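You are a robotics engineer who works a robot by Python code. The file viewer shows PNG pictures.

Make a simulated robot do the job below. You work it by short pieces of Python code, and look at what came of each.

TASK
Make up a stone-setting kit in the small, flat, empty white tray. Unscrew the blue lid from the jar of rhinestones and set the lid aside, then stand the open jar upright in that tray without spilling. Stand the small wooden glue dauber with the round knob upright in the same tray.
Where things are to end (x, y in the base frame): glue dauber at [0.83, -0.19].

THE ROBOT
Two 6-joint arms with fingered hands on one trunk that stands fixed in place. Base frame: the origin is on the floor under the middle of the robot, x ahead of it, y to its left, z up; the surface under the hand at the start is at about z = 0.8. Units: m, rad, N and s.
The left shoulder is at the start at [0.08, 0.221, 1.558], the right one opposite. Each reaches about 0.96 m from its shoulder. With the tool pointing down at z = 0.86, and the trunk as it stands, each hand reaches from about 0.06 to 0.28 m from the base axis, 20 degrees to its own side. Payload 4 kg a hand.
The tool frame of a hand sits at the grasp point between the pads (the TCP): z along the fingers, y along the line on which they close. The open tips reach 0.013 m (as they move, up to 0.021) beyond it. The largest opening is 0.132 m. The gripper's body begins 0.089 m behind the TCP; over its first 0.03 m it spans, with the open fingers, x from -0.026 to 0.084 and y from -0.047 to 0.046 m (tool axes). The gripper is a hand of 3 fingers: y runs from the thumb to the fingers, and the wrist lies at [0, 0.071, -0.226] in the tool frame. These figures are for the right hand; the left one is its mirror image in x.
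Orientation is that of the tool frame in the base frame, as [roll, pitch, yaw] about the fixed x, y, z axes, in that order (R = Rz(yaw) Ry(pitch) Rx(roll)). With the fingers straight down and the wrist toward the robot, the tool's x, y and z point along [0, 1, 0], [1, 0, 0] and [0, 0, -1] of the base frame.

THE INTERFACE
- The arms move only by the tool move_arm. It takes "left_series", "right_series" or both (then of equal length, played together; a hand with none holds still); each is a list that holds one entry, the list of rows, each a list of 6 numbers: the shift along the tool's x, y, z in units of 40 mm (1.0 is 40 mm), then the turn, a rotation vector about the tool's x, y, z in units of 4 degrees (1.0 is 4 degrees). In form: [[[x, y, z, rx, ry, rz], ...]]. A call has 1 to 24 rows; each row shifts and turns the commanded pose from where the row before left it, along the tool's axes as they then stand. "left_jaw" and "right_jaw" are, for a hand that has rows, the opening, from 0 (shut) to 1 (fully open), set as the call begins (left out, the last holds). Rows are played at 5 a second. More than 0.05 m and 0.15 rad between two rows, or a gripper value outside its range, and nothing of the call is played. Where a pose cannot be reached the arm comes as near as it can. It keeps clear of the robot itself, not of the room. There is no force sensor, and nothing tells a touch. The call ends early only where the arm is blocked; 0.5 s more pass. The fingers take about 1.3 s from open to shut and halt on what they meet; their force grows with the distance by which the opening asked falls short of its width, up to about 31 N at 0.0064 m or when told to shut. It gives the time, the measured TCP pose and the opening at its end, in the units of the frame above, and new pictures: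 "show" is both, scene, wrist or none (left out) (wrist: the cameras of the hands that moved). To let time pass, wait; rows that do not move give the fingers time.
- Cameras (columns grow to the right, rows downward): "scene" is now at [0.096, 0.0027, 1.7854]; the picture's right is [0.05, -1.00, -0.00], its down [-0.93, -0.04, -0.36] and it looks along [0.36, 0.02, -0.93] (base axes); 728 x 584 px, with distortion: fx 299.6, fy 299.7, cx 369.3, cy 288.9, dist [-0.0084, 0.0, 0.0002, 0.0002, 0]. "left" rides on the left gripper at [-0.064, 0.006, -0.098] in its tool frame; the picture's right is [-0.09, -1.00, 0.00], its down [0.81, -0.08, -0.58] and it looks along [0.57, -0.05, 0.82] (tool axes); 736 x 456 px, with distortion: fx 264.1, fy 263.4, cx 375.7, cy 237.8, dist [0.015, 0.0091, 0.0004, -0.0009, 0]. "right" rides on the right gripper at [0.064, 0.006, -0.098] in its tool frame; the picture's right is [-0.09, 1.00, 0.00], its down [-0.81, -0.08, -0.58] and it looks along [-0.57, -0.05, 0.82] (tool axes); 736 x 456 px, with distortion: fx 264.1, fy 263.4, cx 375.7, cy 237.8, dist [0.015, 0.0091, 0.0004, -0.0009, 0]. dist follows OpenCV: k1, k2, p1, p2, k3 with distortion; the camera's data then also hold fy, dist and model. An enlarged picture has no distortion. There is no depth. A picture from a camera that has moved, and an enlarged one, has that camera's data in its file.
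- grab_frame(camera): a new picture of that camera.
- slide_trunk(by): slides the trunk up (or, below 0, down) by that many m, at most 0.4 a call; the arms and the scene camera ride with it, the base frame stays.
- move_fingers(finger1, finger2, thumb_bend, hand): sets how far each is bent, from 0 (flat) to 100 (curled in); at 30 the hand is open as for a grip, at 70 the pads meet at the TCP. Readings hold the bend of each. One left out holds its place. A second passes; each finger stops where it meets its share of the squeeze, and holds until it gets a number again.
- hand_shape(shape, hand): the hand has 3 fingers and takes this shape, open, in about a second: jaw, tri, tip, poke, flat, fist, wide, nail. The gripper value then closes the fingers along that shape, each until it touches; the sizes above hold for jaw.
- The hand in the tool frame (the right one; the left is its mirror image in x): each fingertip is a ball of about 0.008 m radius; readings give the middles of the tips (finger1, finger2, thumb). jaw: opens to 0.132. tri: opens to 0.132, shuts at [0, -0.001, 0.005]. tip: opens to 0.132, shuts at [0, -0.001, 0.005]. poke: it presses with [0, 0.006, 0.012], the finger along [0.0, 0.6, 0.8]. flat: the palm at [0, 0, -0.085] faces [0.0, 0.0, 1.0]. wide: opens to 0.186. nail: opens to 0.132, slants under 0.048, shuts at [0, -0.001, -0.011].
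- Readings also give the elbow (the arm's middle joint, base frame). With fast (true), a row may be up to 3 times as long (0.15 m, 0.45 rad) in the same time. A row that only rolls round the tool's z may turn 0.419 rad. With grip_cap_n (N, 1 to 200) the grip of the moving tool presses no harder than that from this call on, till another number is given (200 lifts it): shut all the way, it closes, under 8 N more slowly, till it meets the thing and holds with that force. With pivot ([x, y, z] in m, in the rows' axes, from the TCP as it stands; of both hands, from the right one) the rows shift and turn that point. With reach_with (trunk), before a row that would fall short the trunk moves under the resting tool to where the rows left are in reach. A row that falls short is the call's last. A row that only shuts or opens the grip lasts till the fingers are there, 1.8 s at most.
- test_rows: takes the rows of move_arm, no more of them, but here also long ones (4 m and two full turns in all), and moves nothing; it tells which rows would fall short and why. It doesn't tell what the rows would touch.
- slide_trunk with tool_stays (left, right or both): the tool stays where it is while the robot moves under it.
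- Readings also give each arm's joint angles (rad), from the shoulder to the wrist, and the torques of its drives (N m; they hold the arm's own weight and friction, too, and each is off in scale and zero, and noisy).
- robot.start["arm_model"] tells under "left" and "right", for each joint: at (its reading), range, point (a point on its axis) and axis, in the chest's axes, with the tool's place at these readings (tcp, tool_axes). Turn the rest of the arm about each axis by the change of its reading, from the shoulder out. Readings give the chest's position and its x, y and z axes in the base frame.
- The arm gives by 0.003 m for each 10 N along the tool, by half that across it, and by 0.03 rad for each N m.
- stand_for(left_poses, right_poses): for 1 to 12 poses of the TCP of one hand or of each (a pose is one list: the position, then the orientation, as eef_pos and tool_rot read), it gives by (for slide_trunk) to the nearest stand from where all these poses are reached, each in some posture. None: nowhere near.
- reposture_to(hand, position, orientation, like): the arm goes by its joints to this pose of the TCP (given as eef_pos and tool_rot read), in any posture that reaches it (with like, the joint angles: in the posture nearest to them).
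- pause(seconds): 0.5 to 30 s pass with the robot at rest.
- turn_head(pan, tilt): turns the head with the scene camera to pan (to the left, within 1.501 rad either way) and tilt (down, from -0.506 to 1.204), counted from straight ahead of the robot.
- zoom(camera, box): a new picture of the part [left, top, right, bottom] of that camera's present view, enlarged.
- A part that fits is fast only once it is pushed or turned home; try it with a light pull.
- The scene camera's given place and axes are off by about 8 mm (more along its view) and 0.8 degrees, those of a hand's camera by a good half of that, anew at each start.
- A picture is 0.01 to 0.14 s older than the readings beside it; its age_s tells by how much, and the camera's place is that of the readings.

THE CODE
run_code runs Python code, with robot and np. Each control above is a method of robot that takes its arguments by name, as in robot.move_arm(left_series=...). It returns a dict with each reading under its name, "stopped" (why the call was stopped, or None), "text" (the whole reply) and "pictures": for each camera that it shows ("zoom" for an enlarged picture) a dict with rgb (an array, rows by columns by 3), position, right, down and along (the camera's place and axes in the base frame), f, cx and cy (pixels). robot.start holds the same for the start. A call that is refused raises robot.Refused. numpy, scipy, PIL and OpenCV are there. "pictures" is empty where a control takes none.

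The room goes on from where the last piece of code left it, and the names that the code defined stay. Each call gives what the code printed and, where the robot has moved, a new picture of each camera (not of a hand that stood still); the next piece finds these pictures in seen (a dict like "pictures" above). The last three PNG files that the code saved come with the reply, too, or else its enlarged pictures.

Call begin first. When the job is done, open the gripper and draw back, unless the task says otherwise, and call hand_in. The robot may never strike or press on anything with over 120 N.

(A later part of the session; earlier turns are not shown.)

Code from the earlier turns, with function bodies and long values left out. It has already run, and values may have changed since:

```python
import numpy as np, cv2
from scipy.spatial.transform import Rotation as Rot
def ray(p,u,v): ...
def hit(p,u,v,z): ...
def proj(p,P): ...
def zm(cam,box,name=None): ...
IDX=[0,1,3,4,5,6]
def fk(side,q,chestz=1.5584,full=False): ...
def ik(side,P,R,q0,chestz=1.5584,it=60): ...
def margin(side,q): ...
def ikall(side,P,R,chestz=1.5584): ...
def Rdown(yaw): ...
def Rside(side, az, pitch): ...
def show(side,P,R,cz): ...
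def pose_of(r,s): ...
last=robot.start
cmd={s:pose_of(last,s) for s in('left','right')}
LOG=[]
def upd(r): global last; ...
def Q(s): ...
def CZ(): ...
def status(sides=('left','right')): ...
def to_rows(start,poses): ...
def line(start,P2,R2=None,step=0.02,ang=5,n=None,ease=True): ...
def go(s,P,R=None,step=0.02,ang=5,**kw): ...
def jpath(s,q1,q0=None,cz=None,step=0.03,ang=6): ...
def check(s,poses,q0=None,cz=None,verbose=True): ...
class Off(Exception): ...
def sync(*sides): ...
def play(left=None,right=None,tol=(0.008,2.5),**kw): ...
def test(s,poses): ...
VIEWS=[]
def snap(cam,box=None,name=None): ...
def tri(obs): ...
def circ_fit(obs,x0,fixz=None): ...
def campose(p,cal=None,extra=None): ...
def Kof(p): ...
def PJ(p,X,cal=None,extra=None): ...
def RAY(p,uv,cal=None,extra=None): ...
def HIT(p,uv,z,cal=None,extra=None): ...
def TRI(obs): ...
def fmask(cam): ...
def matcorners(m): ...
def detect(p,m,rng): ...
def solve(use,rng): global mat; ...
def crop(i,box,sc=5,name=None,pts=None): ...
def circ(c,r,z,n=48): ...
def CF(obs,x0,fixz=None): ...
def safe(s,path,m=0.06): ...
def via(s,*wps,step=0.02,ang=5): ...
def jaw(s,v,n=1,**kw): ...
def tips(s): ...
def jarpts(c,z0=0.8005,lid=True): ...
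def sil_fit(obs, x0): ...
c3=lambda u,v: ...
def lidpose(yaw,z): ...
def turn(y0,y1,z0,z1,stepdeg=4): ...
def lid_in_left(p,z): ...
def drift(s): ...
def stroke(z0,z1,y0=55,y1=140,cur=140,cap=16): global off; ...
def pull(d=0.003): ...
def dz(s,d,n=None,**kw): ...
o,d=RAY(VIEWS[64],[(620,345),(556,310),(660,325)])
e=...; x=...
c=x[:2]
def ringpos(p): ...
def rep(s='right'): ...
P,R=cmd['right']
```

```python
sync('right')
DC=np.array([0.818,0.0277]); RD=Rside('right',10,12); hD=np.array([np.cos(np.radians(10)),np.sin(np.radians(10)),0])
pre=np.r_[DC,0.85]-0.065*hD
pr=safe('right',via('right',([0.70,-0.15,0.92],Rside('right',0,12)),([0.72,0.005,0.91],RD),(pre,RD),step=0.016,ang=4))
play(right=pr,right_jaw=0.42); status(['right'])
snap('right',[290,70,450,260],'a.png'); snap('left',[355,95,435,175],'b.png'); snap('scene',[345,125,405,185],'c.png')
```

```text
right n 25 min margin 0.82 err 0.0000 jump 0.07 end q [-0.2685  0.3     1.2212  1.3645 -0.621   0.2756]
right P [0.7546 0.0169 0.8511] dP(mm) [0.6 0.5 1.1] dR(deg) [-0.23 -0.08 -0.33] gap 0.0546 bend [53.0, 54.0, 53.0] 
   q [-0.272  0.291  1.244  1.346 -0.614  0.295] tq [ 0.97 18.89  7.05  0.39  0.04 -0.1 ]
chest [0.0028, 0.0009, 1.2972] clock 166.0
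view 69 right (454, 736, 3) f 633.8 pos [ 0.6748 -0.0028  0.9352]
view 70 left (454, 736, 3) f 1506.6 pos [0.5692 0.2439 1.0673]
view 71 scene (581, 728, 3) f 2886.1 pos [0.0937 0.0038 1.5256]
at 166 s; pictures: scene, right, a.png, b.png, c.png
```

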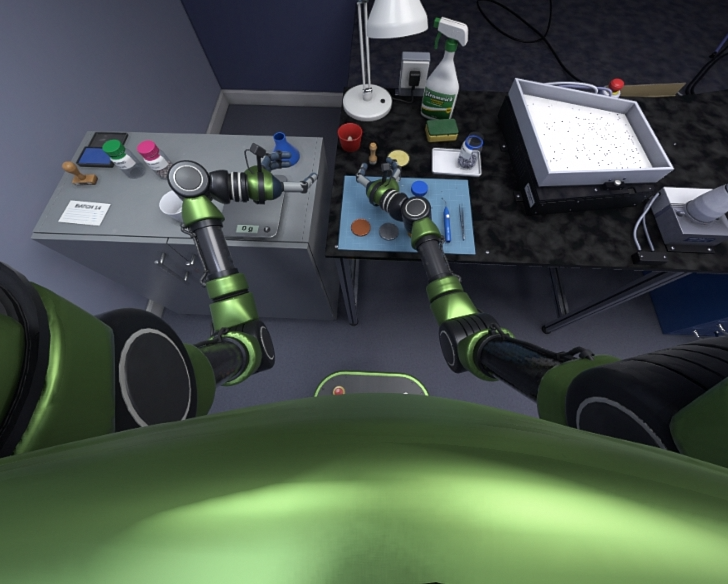

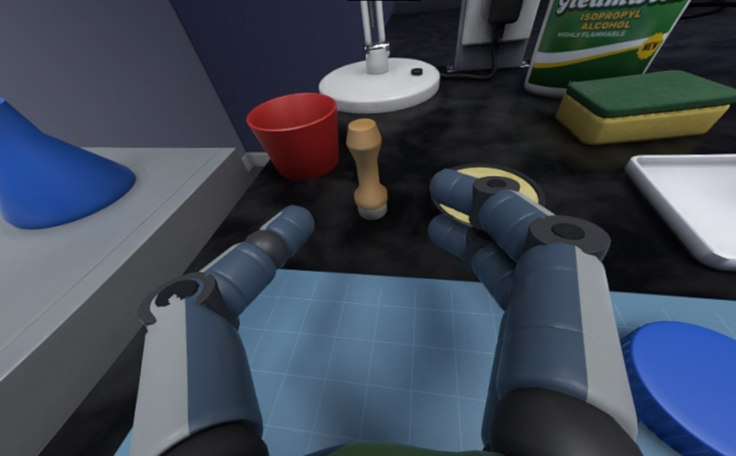

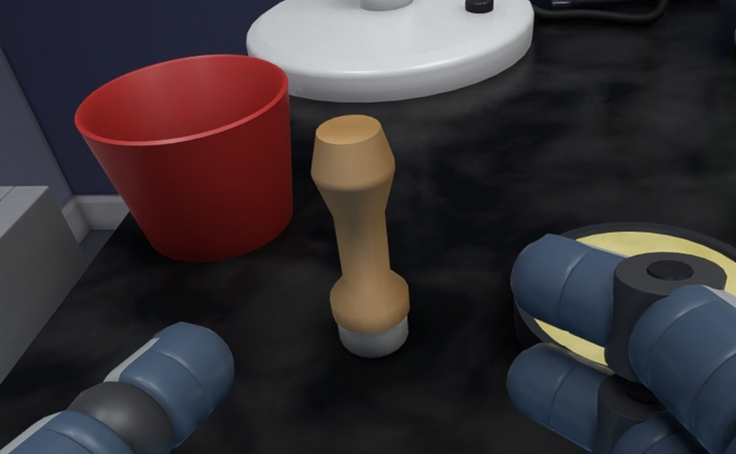

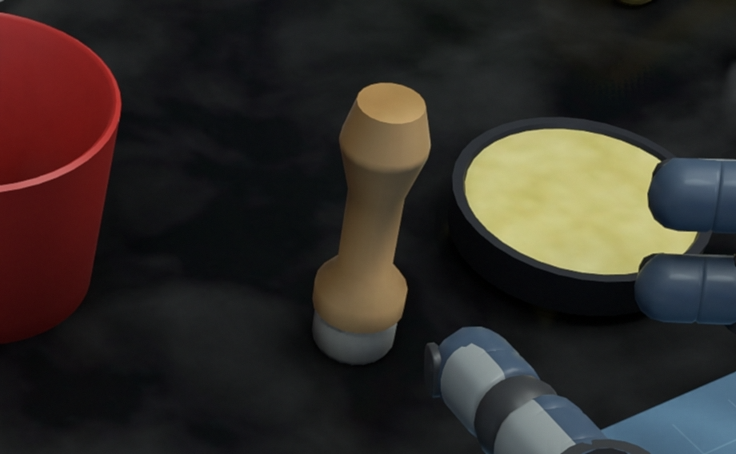

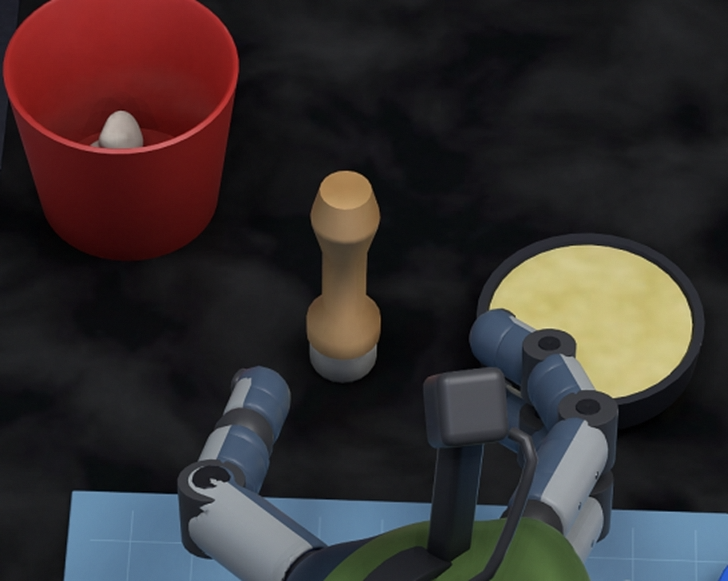

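```python
top=TRI([(69,348.5,129),(70,391,102),(71,345.5,190)]); print(top)
print(TRI([(69,348.5,129),(70,391,102)]),TRI([(69,348.5,129),(23,235,230)]))
def prof(i,pairs,c):
    for (a,b) in pairs:
        o,d=RAY(VIEWS[i],[a,b]); out=[]
        for di in d:
            t=((c-o[:2])@di[:2])/(di[:2]@di[:2]); X=o+t*di; out.append(X)
        print(i,'z %.4f r %.4f'%((out[0][2]+out[1][2])/2,np.linalg.norm(out[0]-out[1])/2),'mid',(out[0]+out[1])[:2]/2)
c=top[0][:2]
prof(69,[((316,133),(381,125)),((311,173),(395,165)),((333,216),(386,211)),((342,275),(390,270)),((331,295),(407,287)),((331,311),(409,303)),((340,338),(408,331))],c)
prof(70,[((357,98),(426,106)),((340,140),(431,150)),((347,193),(406,200)),((338,256),(393,263)),((315,281),(407,290)),((313,302),(404,311)),((313,330),(394,339))],c)
prof(71,[((319,190),(372,190)),((311,216),(380,217)),((323,256),(367,257)),((323,294),(366,295)),((307,318),(381,319)),((310,356),(376,357))],c)
```

```text
(array([0.8195, 0.0282, 0.8673]), [0.6, 0.7, 0.5])
(array([0.8193, 0.0286, 0.8675]), [0.6, 0.6]) (array([0.8182, 0.028 , 0.8684]), [0.2, 0.2])
69 z 0.8682 r 0.0079 mid [0.8191 0.0283]
69 z 0.8582 r 0.0106 mid [0.8187 0.0283]
69 z 0.8453 r 0.0071 mid [0.8192 0.0282]
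69 z 0.8262 r 0.0070 mid [0.8191 0.0284]
69 z 0.8199 r 0.0113 mid [0.8187 0.0281]
69 z 0.8140 r 0.0119 mid [0.8185 0.0284]
69 z 0.8027 r 0.0108 mid [0.8187 0.0283]
70 z 0.8667 r 0.0080 mid [0.8194 0.0283]
70 z 0.8559 r 0.0108 mid [0.8191 0.0282]
70 z 0.8420 r 0.0073 mid [0.8193 0.0281]
70 z 0.8238 r 0.0071 mid [0.8193 0.0282]
70 z 0.8160 r 0.0120 mid [0.8192 0.0285]
70 z 0.8095 r 0.0120 mid [0.819  0.0283]
70 z 0.8003 r 0.0109 mid [0.8191 0.0283]
71 z 0.8674 r 0.0082 mid [0.8195 0.0277]
71 z 0.8574 r 0.0107 mid [0.8194 0.0276]
71 z 0.8417 r 0.0069 mid [0.8195 0.0276]
71 z 0.8265 r 0.0069 mid [0.8195 0.0276]
71 z 0.8167 r 0.0120 mid [0.8193 0.0276]
71 z 0.8006 r 0.0109 mid [0.8194 0.0278]
at 166 s; pictures: none, as the robot has not moved
```

```python
DC=np.array([0.8190,0.0283]); PG=np.r_[DC,0.8365]-0.0035*hD; corr=-np.array([0.0006,0.0005,0.0008])
jaw('right',0.34)
play(right=safe('right',via('right',(PG+corr-0.03*hD+[0,0,0.002],RD),(PG+corr,RD),step=0.008))); status(['right']); print(PG,tips('right'))
def daub(c,z0=0.798):
    return np.vstack([circ(c,r,z-0.798+z0,20) for r,z in((0.008,0.8677),(0.0108,0.856),(0.012,0.813),(0.011,0.798))])
p=snap('right',[290,100,450,320]); crop(p,[100,0,640,454],2,'a.png',np.vstack([daub(DC),tips('right')]))
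p=snap('left',[355,95,435,175]); crop(p,[100,0,640,454],2,'b.png',np.vstack([daub(DC),tips('right')]))
```

```text
right n 11 min margin 0.79 err 0.0000 jump 0.05 end q [-0.258   0.531   0.8229  1.5995 -0.6165 -0.014 ]
right P [0.8161 0.0271 0.8352] dP(mm) [ 1.1 -0.1 -0.5] dR(deg) [-0.23 -0.08 -0.33] gap 0.0452 bend [56.0, 57.0, 56.0] 
   q [-0.26   0.524  0.84   1.592 -0.609 -0.009] tq [ 1.36 22.74  6.7   0.21 -0.33  0.06]
chest [0.003, 0.001, 1.2972] clock 170.2
[0.8156 0.0277 0.8365] [[ 0.8277 -0.0015  0.8462]
 [ 0.823  -0.002   0.8219]
 [ 0.8143  0.0579  0.8352]]
view 72 right (454, 736, 3) f 545.9 pos [0.7365 0.0062 0.9193]
view 73 left (454, 736, 3) f 1506.6 pos [0.569  0.2439 1.0674]
at 170 s; pictures: scene, right, a.png, b.png
```

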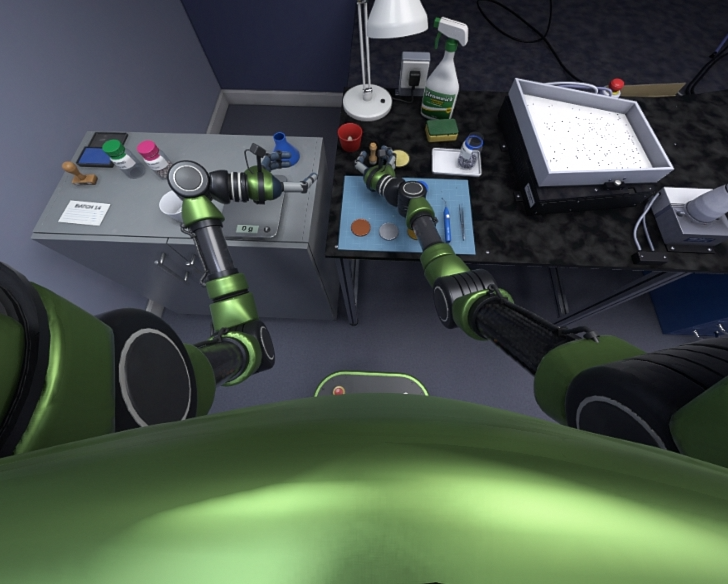

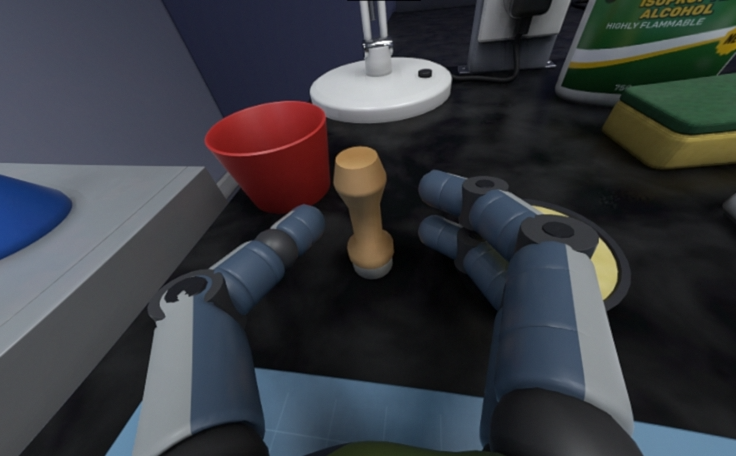

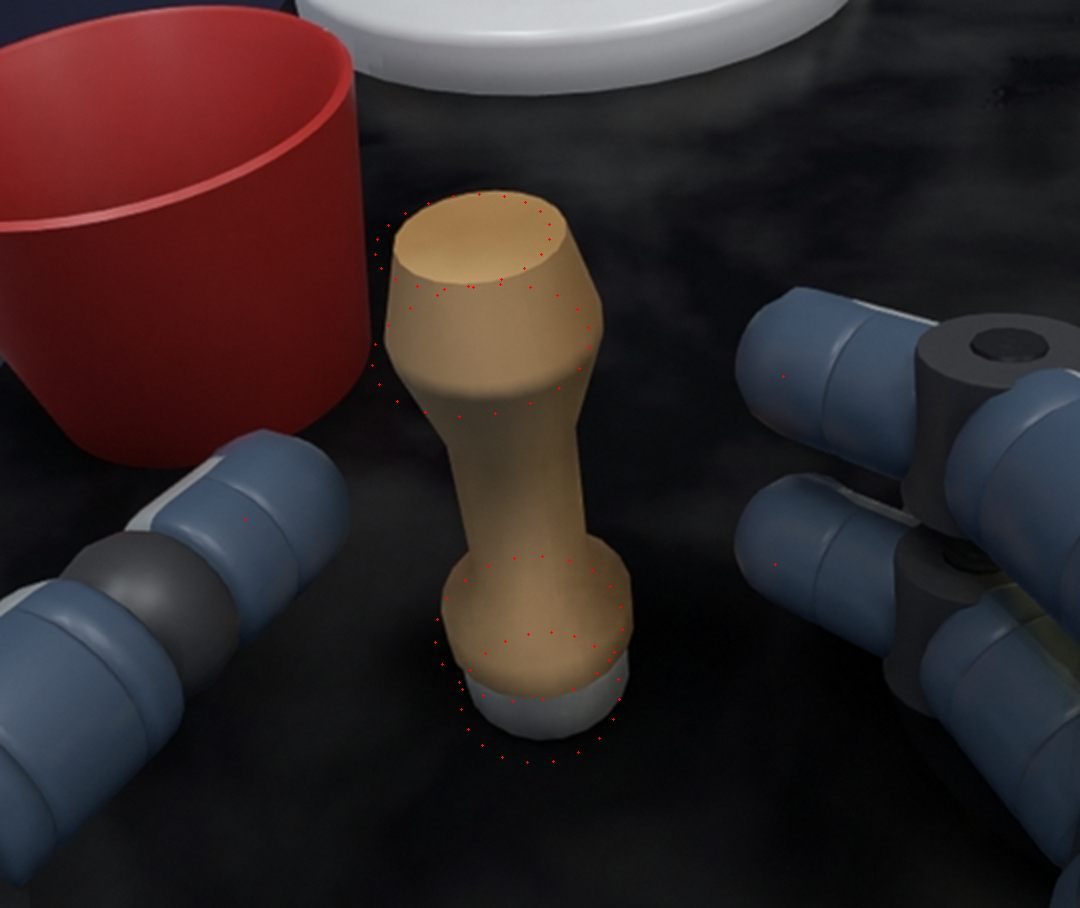

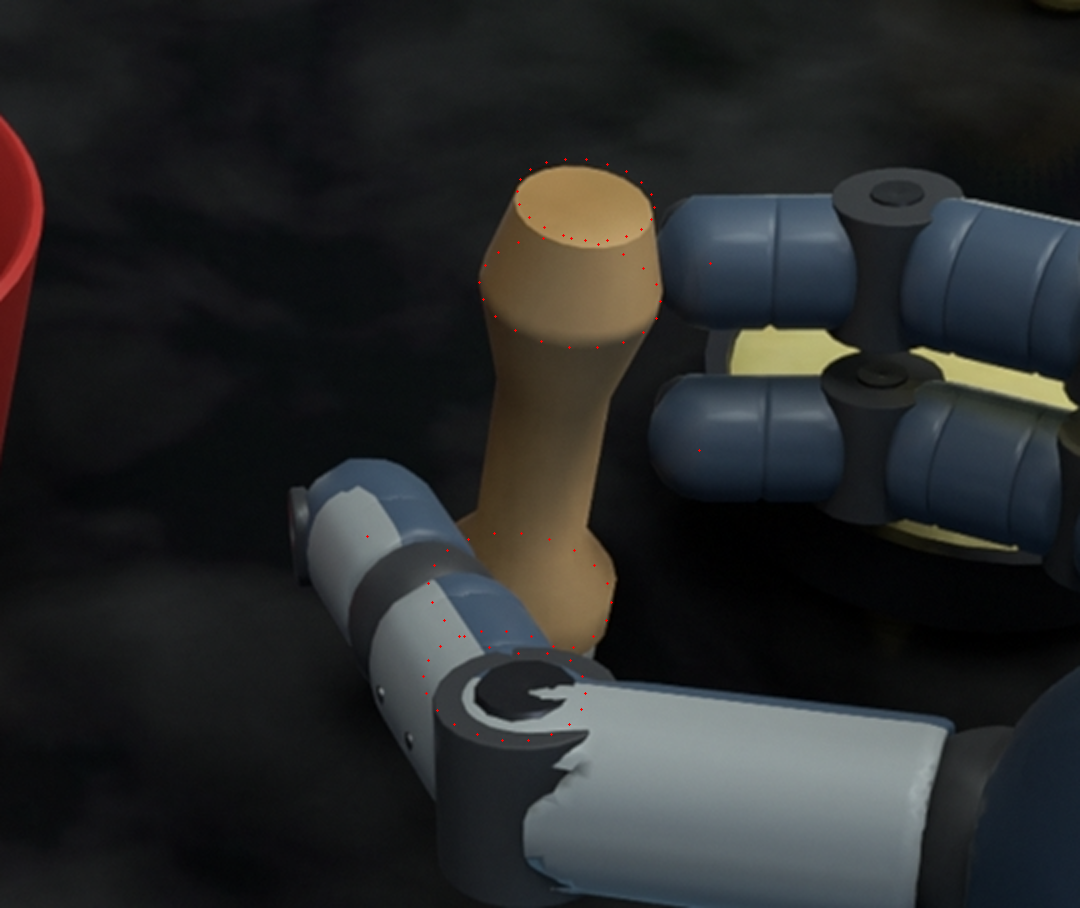

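```python
T=tips('right'); mid=(T[2]+(T[0]+T[1])/2)/2
print(mid,(PJ(VIEWS[72],[mid,np.r_[DC,mid[2]],*T])-[100,0]+.5)*2)
dz('right',0.0012,1)
jaw('right',0.24); status(['right']); print(tips('right'))
p=snap('right',[300,130,440,300],'a.png'); q=snap('left',[360,100,430,170],'b.png')
```

```text
[0.8198 0.0281 0.8346] [[510.669  497.651 ]
 [507.5906 502.5072]
 [783.6892 376.4489]
 [775.1058 564.5316]
 [245.0817 519.0041]]
right P [0.8156 0.0261 0.8379] dP(mm) [ 0.6 -1.1  1. ] dR(deg) [-0.23 -0.08 -0.33] gap 0.0311 bend [60.0, 60.0, 61.0] 
   q [-0.26   0.52   0.85   1.581 -0.607  0.005] tq [ 0.8  22.37  6.97  0.32 -0.21 -0.02]
chest [0.003, 0.0009, 1.2972] clock 172.3
[[0.8268 0.0033 0.8493]
 [0.8222 0.0027 0.8248]
 [0.8156 0.0514 0.8368]]
view 74 right (454, 736, 3) f 705.4 pos [0.7356 0.0067 0.9212]
view 75 left (454, 736, 3) f 1722.5 pos [0.5691 0.2439 1.0674]
at 172 s; pictures: scene, right, a.png, b.png
```

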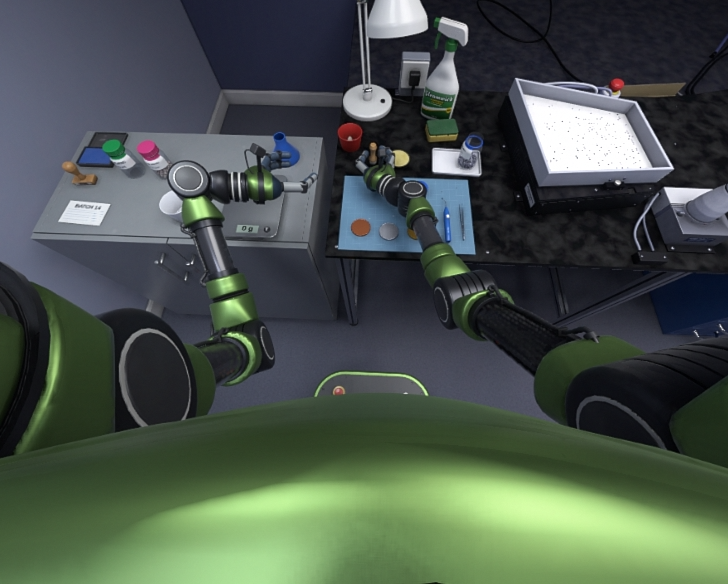

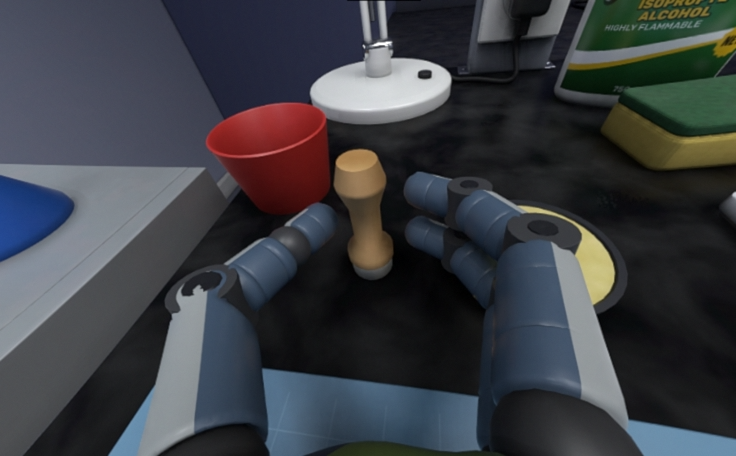

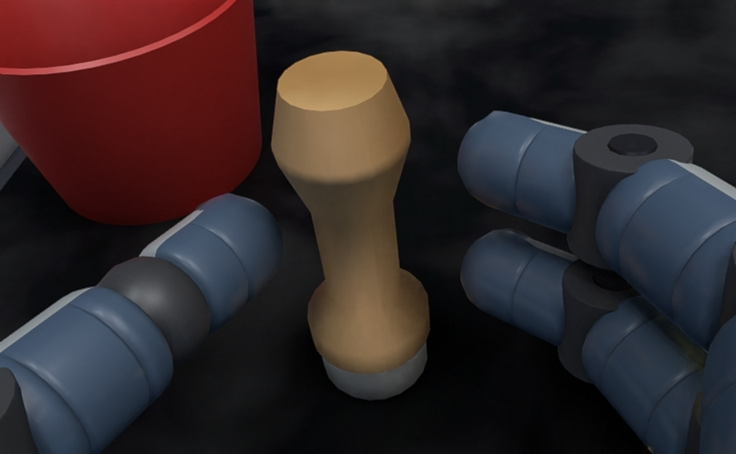

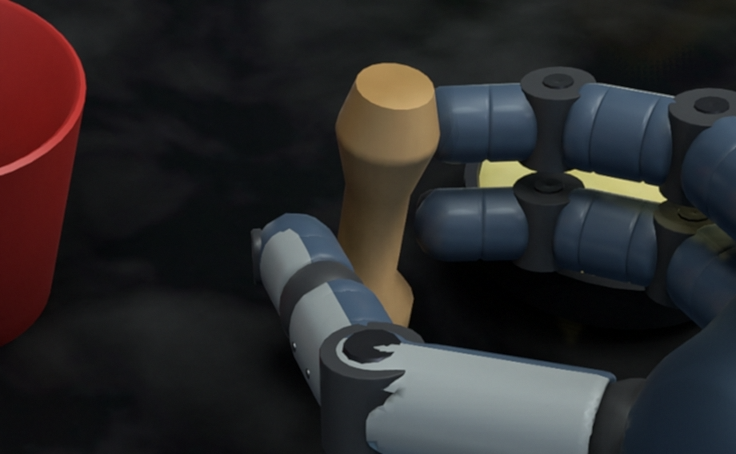

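```python
P,R=cmd['right']; play(right=line(cmd['right'],P-0.0017*R[:,1]+[0,0,-0.0003],n=2))
jaw('right',0.17); snap('right',[300,130,440,300],'a.png')
jaw('right',0.0,grip_cap_n=4); r=jaw('right',0.0,n=3); status(['right']); print(r['right_fingertips'],tips('right'))
DZ=np.mean([l['right_eef_pos'][2] for l in LOG[-4:]]); print(DZ)
p=snap('right',[300,130,440,300],'b.png'); q=snap('left',[360,100,430,170],'c.png')
```

```text
view 76 right (454, 736, 3) f 705.4 pos [0.7355 0.0073 0.9209]
right P [0.8159 0.0283 0.8366] dP(mm) [ 1.2 -0.6  0. ] dR(deg) [-0.23 -0.08 -0.33] gap 0.0128 bend [66.0, 66.0, 66.0] 
   q [-0.262  0.518  0.85   1.581 -0.606  0.003] tq [ 0.95 21.82  6.89  0.35 -0.23  0.03]
chest [0.0029, 0.0009, 1.2972] clock 176.2
[[0.0111, 0.0142, 0.0053], [-0.0121, 0.014, 0.0043], [-0.0004, -0.0146, 0.0037]] [[0.8257 0.0156 0.8464]
 [0.8199 0.0147 0.8239]
 [0.8169 0.0433 0.8354]]
0.836525
view 77 right (454, 736, 3) f 705.4 pos [0.7354 0.0074 0.921 ]
view 78 left (454, 736, 3) f 1722.5 pos [0.5691 0.2439 1.0674]
at 176 s; pictures: scene, right, a.png, b.png, c.png
```

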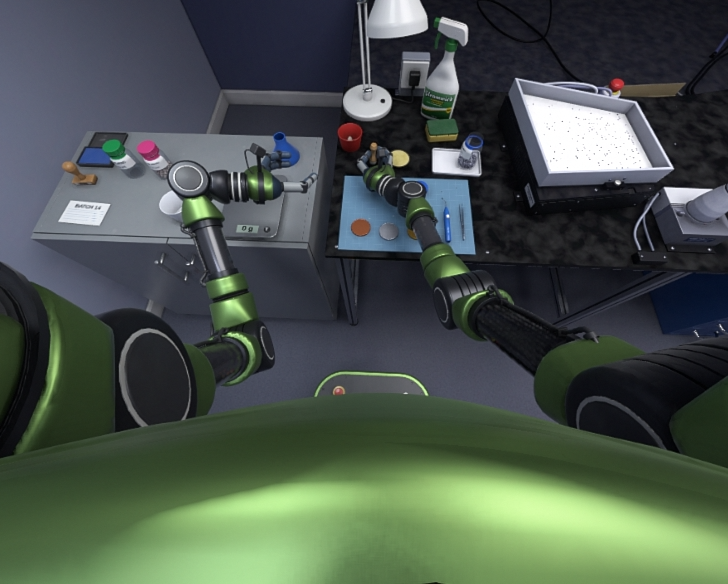

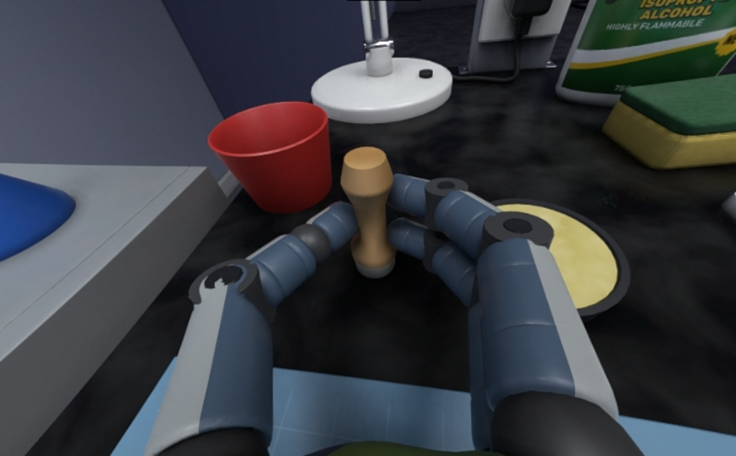

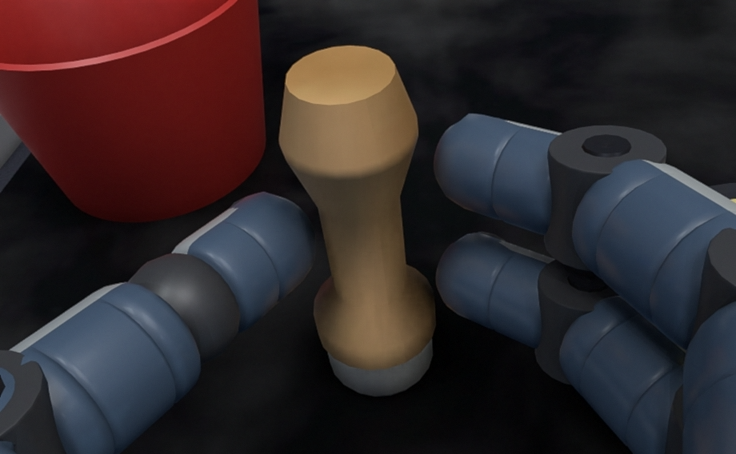

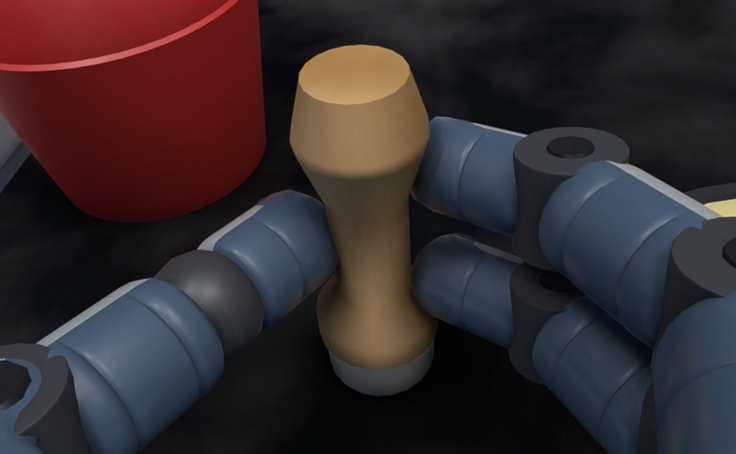

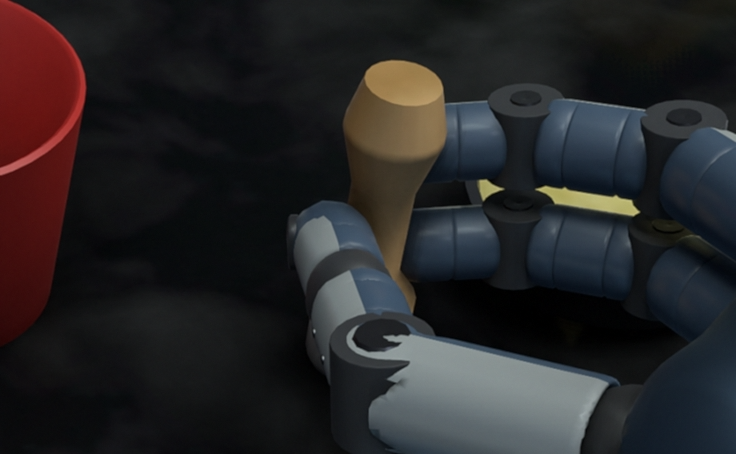

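```python
dz('right',0.012,4); dz('right',0.03,5); status(['right'])
p=snap('right',[300,130,440,300],'b.png'); q=snap('left',[350,70,440,160],'c.png')
```

```text
right P [0.816  0.0281 0.8792] dP(mm) [ 1.3 -0.8  0.6] dR(deg) [-0.23 -0.08 -0.33] gap 0.0128 bend [66.0, 66.0, 66.0] 
   q [-0.262  0.48   1.038  1.368 -0.62   0.265] tq [ 1.09 21.63  7.54  0.26 -0.06  0.03]
chest [0.0029, 0.0009, 1.2972] clock 179.0
view 79 right (454, 736, 3) f 705.4 pos [0.736  0.0083 0.9632]
view 80 left (454, 736, 3) f 1344.9 pos [0.5691 0.2439 1.0674]
at 179 s; pictures: scene, right, b.png, c.png
```

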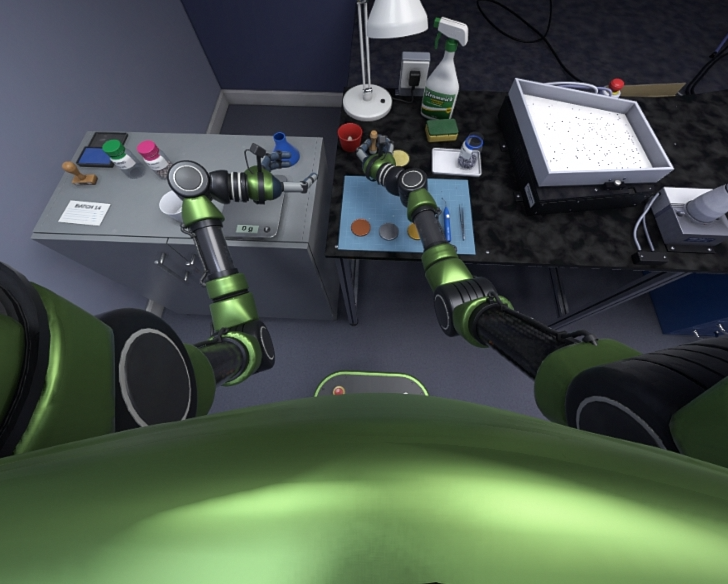

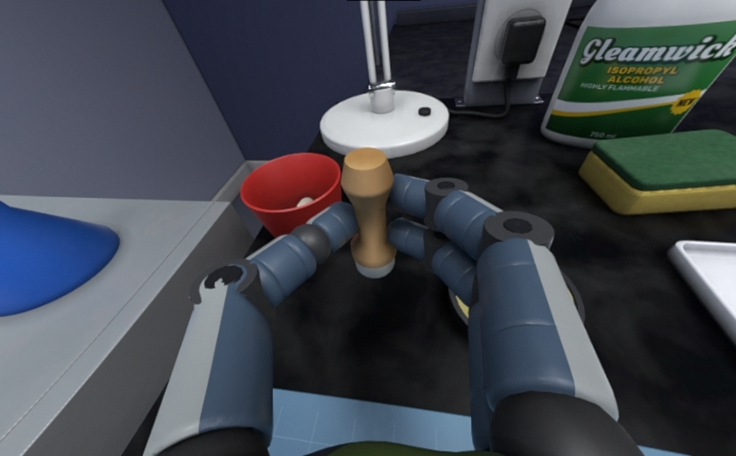

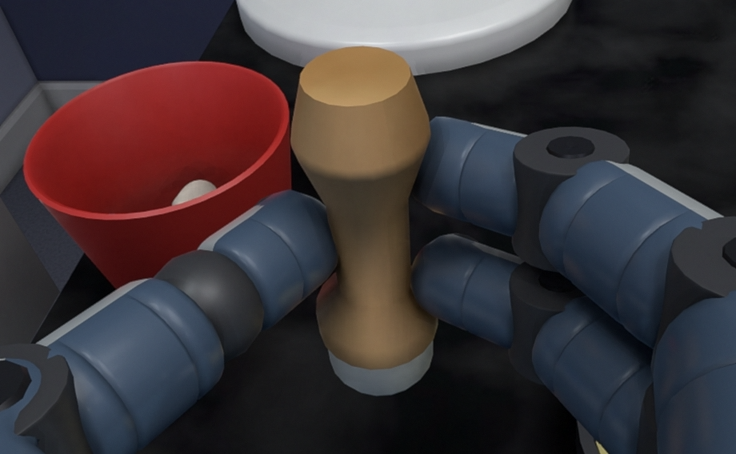

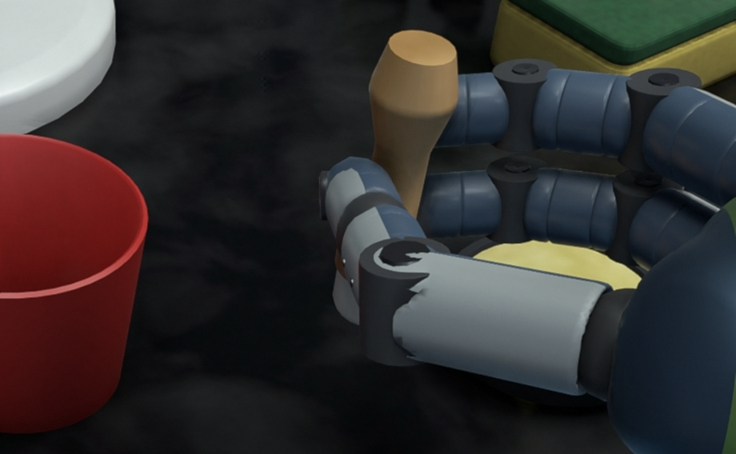

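```python
P,R=pose_of(last,'right'); pf=snap('right')
for nm,o in (('DIP',[(79,570,147),(80,522,68)]),('PIP',[(pf,517,226),(80,667,79)])):
    X,e=TRI(o); print(nm,(X-P)@R,e)
l=[x for x in LOG if abs(x['clock']-116.6)<0.05][0]; Pl,Rl=pose_of(l,'left')
o,d=RAY(VIEWS[54],[(458,95),(483,90),(478,143),(453,148),(449,122),(474,118)])
for di in d:
    print([np.round((o+di*((xt-(o-Pl)@Rl[:,0])/(di@Rl[:,0]))-Pl)@Rl,4) for xt in (0.03,0.045)])
crop(54,[400,40,540,200],5,'a.png'); crop(65,[480,260,700,420],4,'b.png')
print('lid',CF([(67,[(8,490),(68,440),(129,490),(68,539)]),(56,[(457,95),(500,67),(572,118),(525,146)])],[0.713,-0.115,0.818,0.0245]))
print('jar',CF([(67,[(404,155),(466,113),(528,160),(466,203)]),(68,[(402,47),(435,30),(518,73),(480,90)])],[0.823,-0.265,0.885,0.0245]))
```

```text
view 81 right (456, 736, 3) f 264.1 pos [0.736  0.0083 0.9632]
DIP [ 0.0182  0.0331 -0.0076] [0.9, 0.9]
PIP [ 0.0196  0.0453 -0.0412] [1.2, 1.2]
[array([ 0.03  ,  0.004 , -0.1342]), array([ 0.045 ,  0.0127, -0.1507])]
[array([ 0.03  , -0.0107, -0.1338]), array([ 0.045 , -0.0015, -0.1503])]
[array([ 0.03  , -0.0166, -0.0931]), array([ 0.045 , -0.0072, -0.1108])]
[array([ 0.03  , -0.0011, -0.0935]), array([ 0.045 ,  0.0078, -0.1112])]
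[array([ 0.03  ,  0.0055, -0.1151]), array([ 0.045 ,  0.0142, -0.1322])]
[array([ 0.03  , -0.0097, -0.1139]), array([ 0.045 , -0.0005, -0.131 ])]
lid (array([ 0.712 , -0.1155,  0.8134,  0.0252]), np.float64(0.0017896385504305688))
jar (array([ 0.8251, -0.2675,  0.8835,  0.0256]), np.float64(0.003328084862914509))
at 179 s; pictures: a.png, b.png
```

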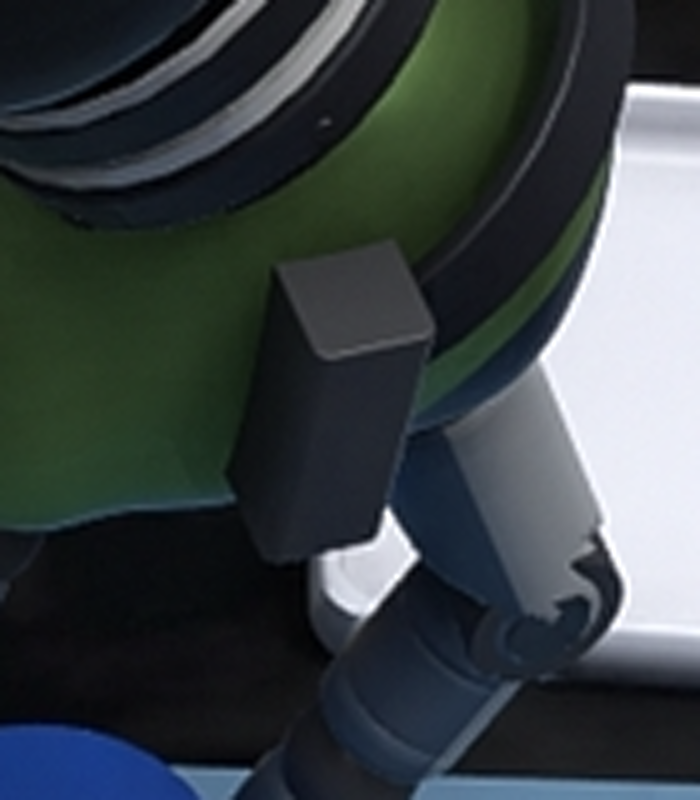

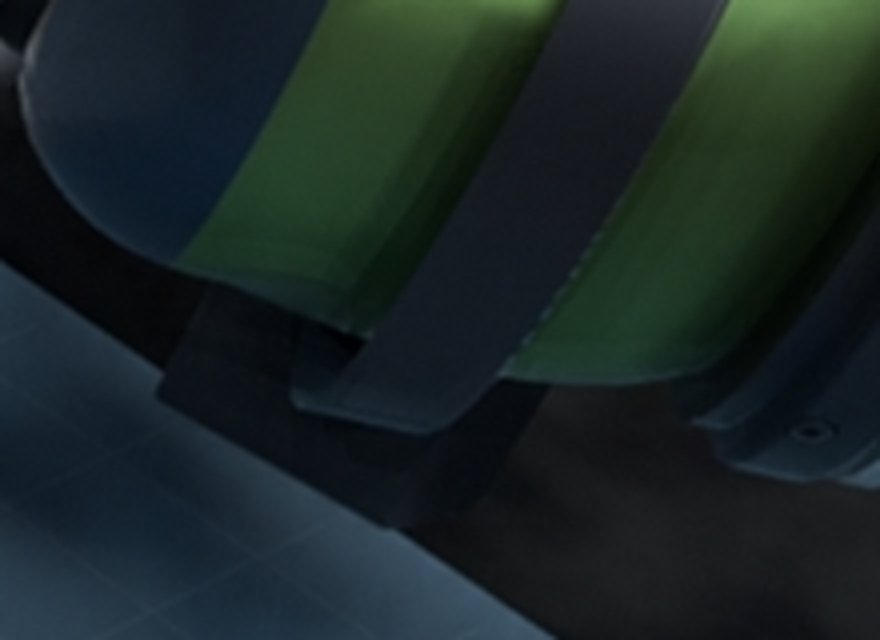

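```python
RP=Rside('right',-16,12); hP=np.array([np.cos(np.radians(-16)),np.sin(np.radians(-16)),0])
DT=np.array([0.830,-0.188]); PP=np.r_[DT,0.839]-0.0031*hP; corr=-np.array([0.0013,-0.0003,0.0004])
pr=safe('right',via('right',([0.815,-0.08,0.885],Rside('right',-4,12)),(PP+corr+[0,0.015,0.035],RP),step=0.012,ang=3))
play(right=pr); status(['right'])
snap('right',[280,90,560,330],'a.png'); snap('scene',[405,120,495,200],'b.png'); snap('left',[440,30,620,190],'c.png')
```

```text
right n 20 min margin 1.00 err 0.0000 jump 0.02 end q [-0.0809  0.3812  1.1751  1.1627 -0.3763  0.5131]
right P [ 0.8267 -0.1742  0.8741] dP(mm) [ 1.  -2.4  0.5] dR(deg) [-0.1  -0.31 -0.25] gap 0.0124 bend [66.0, 67.0, 66.0] 
   q [-0.08   0.375  1.185  1.162 -0.372  0.51 ] tq [ 1.24 21.02  7.43  0.14  0.39 -0.07]
chest [0.0029, 0.0006, 1.2972] clock 183.4
view 82 right (454, 736, 3) f 500.8 pos [ 0.7464 -0.156   0.9565]
view 83 scene (581, 728, 3) f 2159.4 pos [0.0939 0.0034 1.5256]
view 84 left (454, 736, 3) f 756.8 pos [0.5691 0.2436 1.0675]
at 183 s; pictures: scene, right, a.png, b.png, c.png
```

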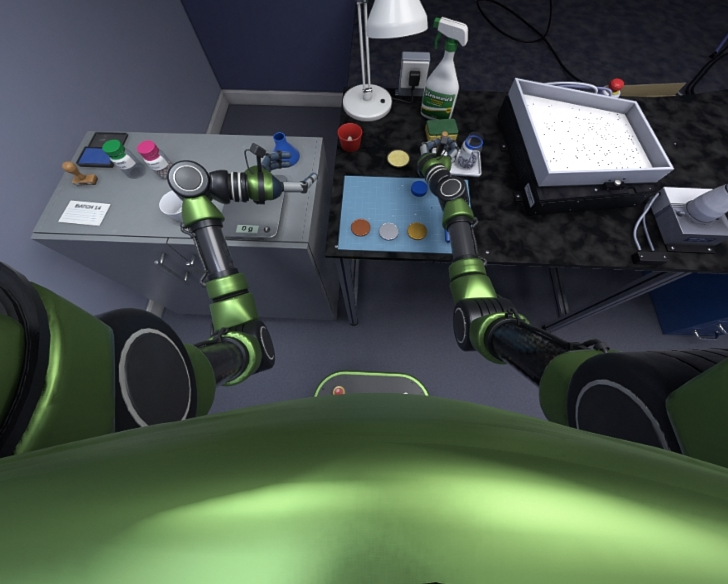

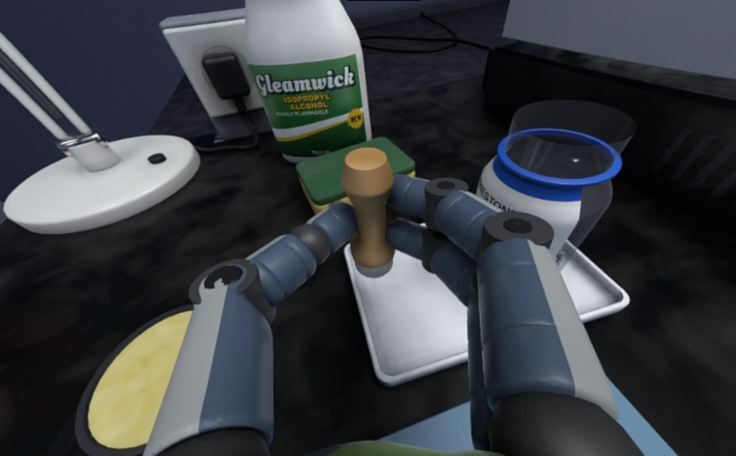

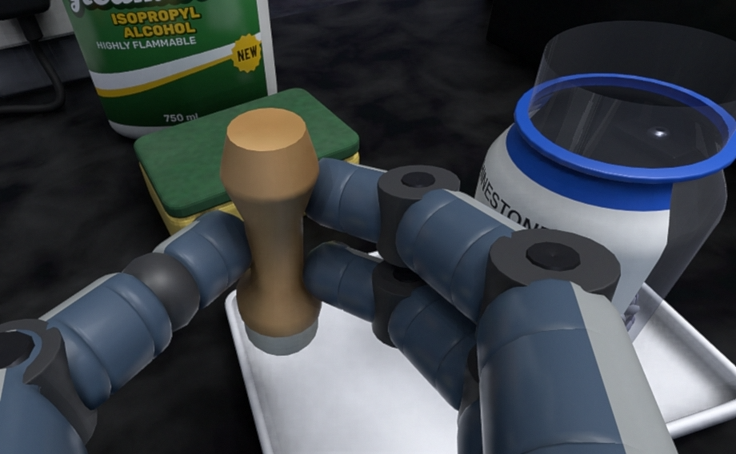

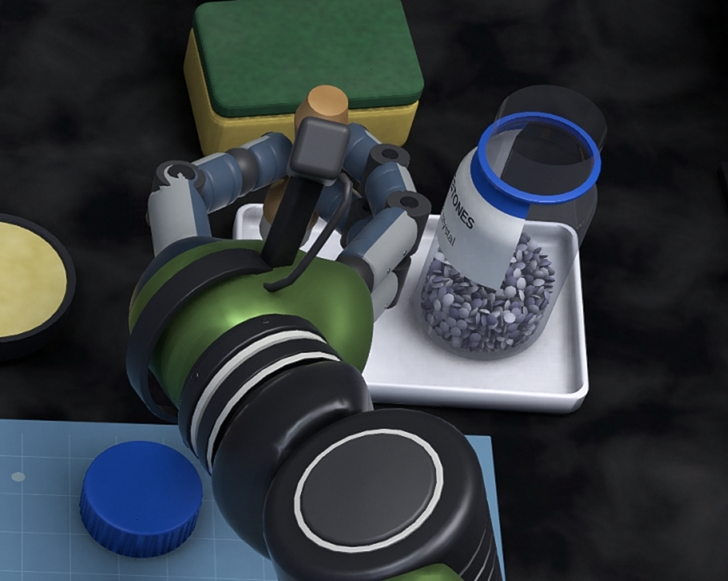

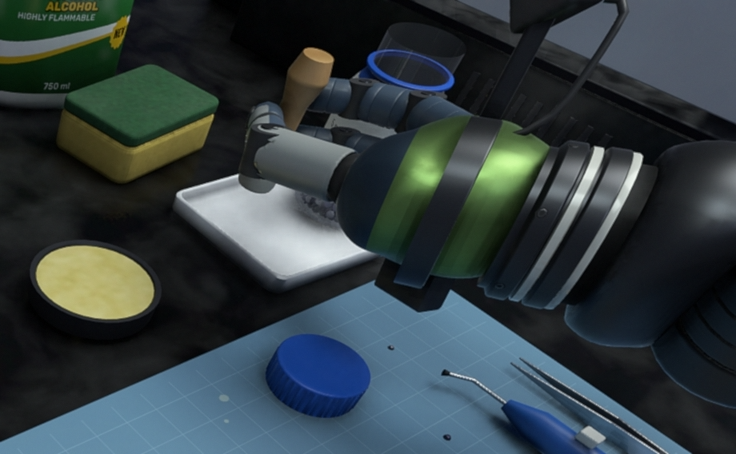

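```python
RP2=Rot.from_rotvec(hP*np.radians(-1.3)).as_matrix()@RP
corr=-np.array([0.001,-0.0018,0.0005]); PP=np.array([0.8268,-0.1872,0.839])
play(right=safe('right',via('right',(PP+corr+[0,0,0.024],RP2),(PP+corr+[0,0,0.006],RP2),step=0.005,ang=3))); status(['right'])
snap('right',[280,90,560,330],'a.png'); snap('scene',[405,120,495,200],'b.png'); snap('left',[440,30,620,190],'c.png')
```

```text
right n 10 min margin 1.04 err 0.0000 jump 0.04 end q [-0.0567  0.3952  1.0727  1.3536 -0.3733  0.2837]
right P [ 0.8257 -0.186   0.846 ] dP(mm) [-0.1 -0.6  1.5] dR(deg) [ 0.   -0.4  -0.29] gap 0.0124 bend [66.0, 67.0, 66.0] 
   q [-0.058  0.387  1.082  1.377 -0.367  0.262] tq [ 0.97 20.71  7.17  0.15  0.1  -0.07]
chest [0.0029, 0.0005, 1.2972] clock 185.7
view 85 right (454, 736, 3) f 500.8 pos [ 0.7449 -0.168   0.9292]
view 86 scene (581, 728, 3) f 2159.4 pos [0.0939 0.0033 1.5256]
view 87 left (454, 736, 3) f 756.8 pos [0.5691 0.2435 1.0675]
at 186 s; pictures: scene, right, a.png, b.png, c.png
```

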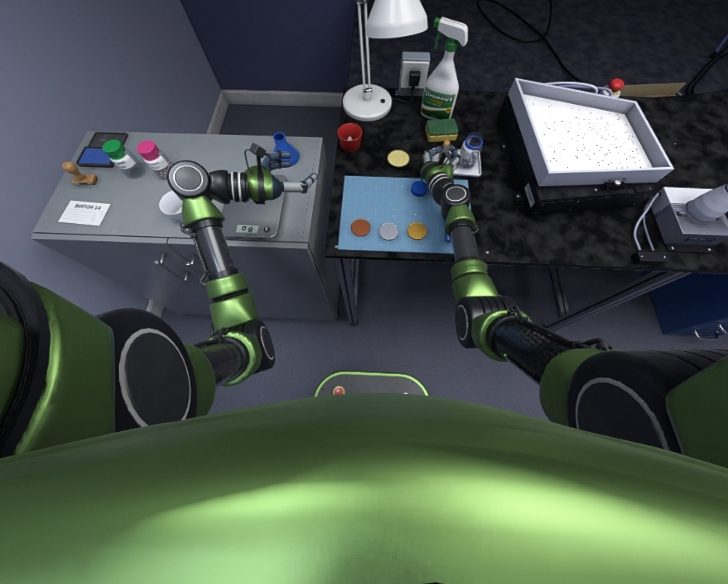

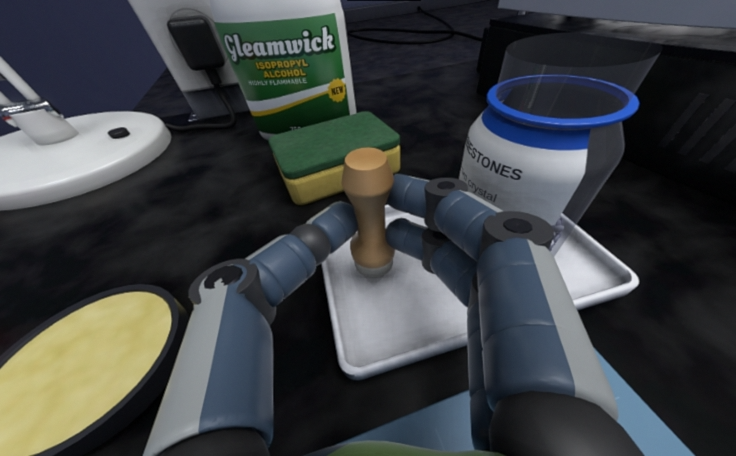

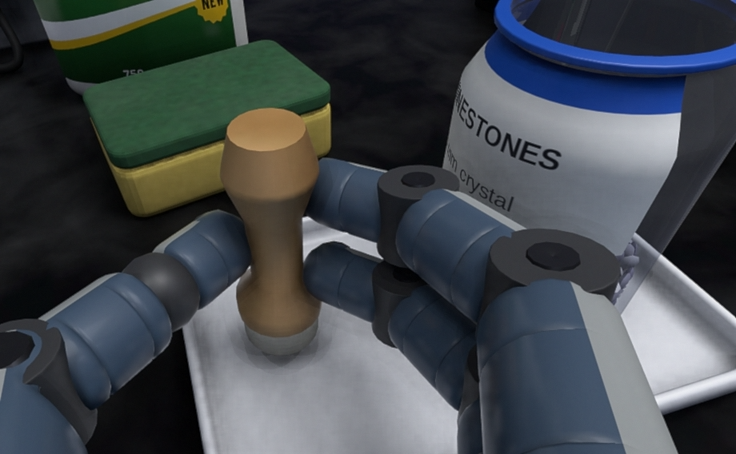

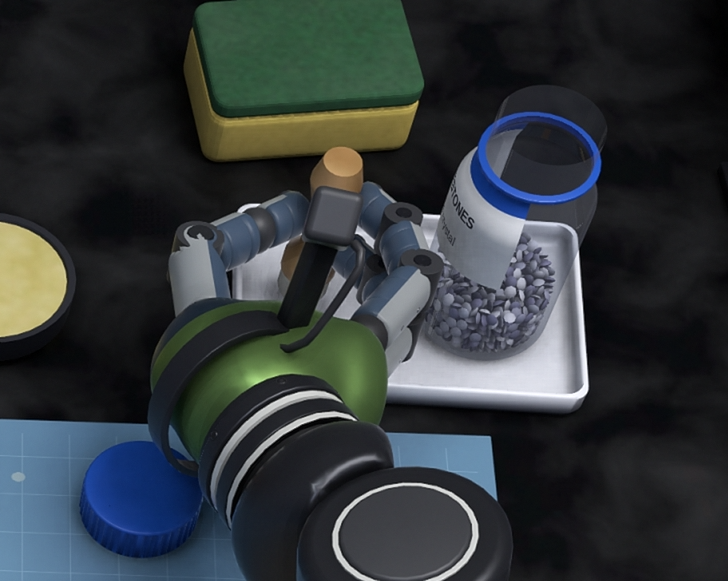

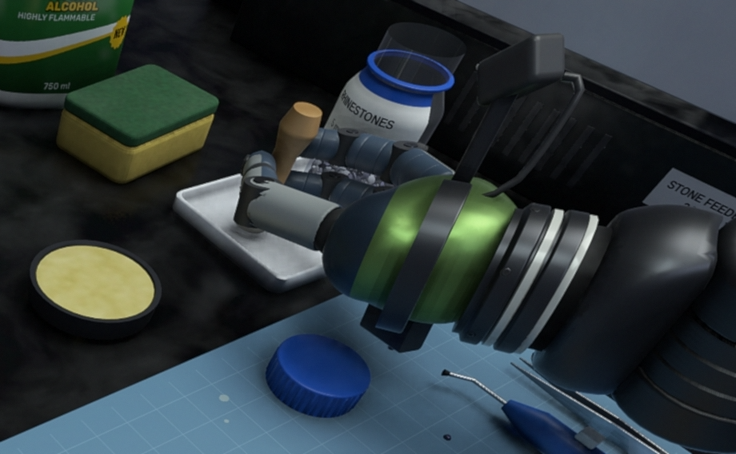

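```python
def grabz(): return cv2.cvtColor(zm('right',[320,135,410,215])['rgb'],cv2.COLOR_RGB2GRAY).astype(np.float32)
def woodc():
    im=zm('right',[320,135,410,215])['rgb'].astype(float); m=(im[...,0]>im[...,2]*1.35)&(im[...,0]>im[...,1]*1.12)&(im[...,0]>70); m[300:]=0
    m=cv2.morphologyEx(m.astype(np.uint8),cv2.MORPH_OPEN,np.ones((5,5))); v,u=np.nonzero(m); vt=np.sort(v)[:3000].mean(); return round(float(u.mean()),1),round(float(vt),1)
P,R=cmd['right']; play(right=line(cmd['right'],P+[0.0008,-0.0015,-0.002],n=2)); w0=woodc(); print(w0,last['right_eef_pos'])
for k in range(8):
    dz('right',-0.001,1); w=woodc(); print('cmd %.4f'%cmd['right'][0][2],last['right_eef_pos'],w,np.array(last['right_joint torques'])[IDX])
    if w[1]<w0[1]-2.5: break
snap('right',[280,90,560,330],'a.png'); snap('left',[470,60,550,140],'c.png')
```

```text
(380.1, 84.3) [0.8278, -0.187, 0.8442]
cmd 0.8415 [0.8278, -0.1879, 0.8416] (381.3, 83.7) [ 0.9  19.68  7.34  0.17  0.09 -0.08]
cmd 0.8405 [0.8277, -0.1878, 0.8413] (380.7, 83.2) [ 0.59 20.78  7.12  0.15  0.13 -0.07]
cmd 0.8395 [0.8263, -0.1866, 0.8412] (380.9, 82.9) [ 0.58 20.74  7.04  0.13  0.04  0.06]
cmd 0.8385 [0.8265, -0.187, 0.8409] (379.3, 79.3) [ 1.72 19.29  6.02  0.13 -0.13  0.11]
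view 88 right (454, 736, 3) f 500.8 pos [ 0.7468 -0.169   0.9247]
view 89 left (454, 736, 3) f 1512.8 pos [0.5689 0.2436 1.0676]
at 188 s; pictures: scene, right, a.png, c.png
```

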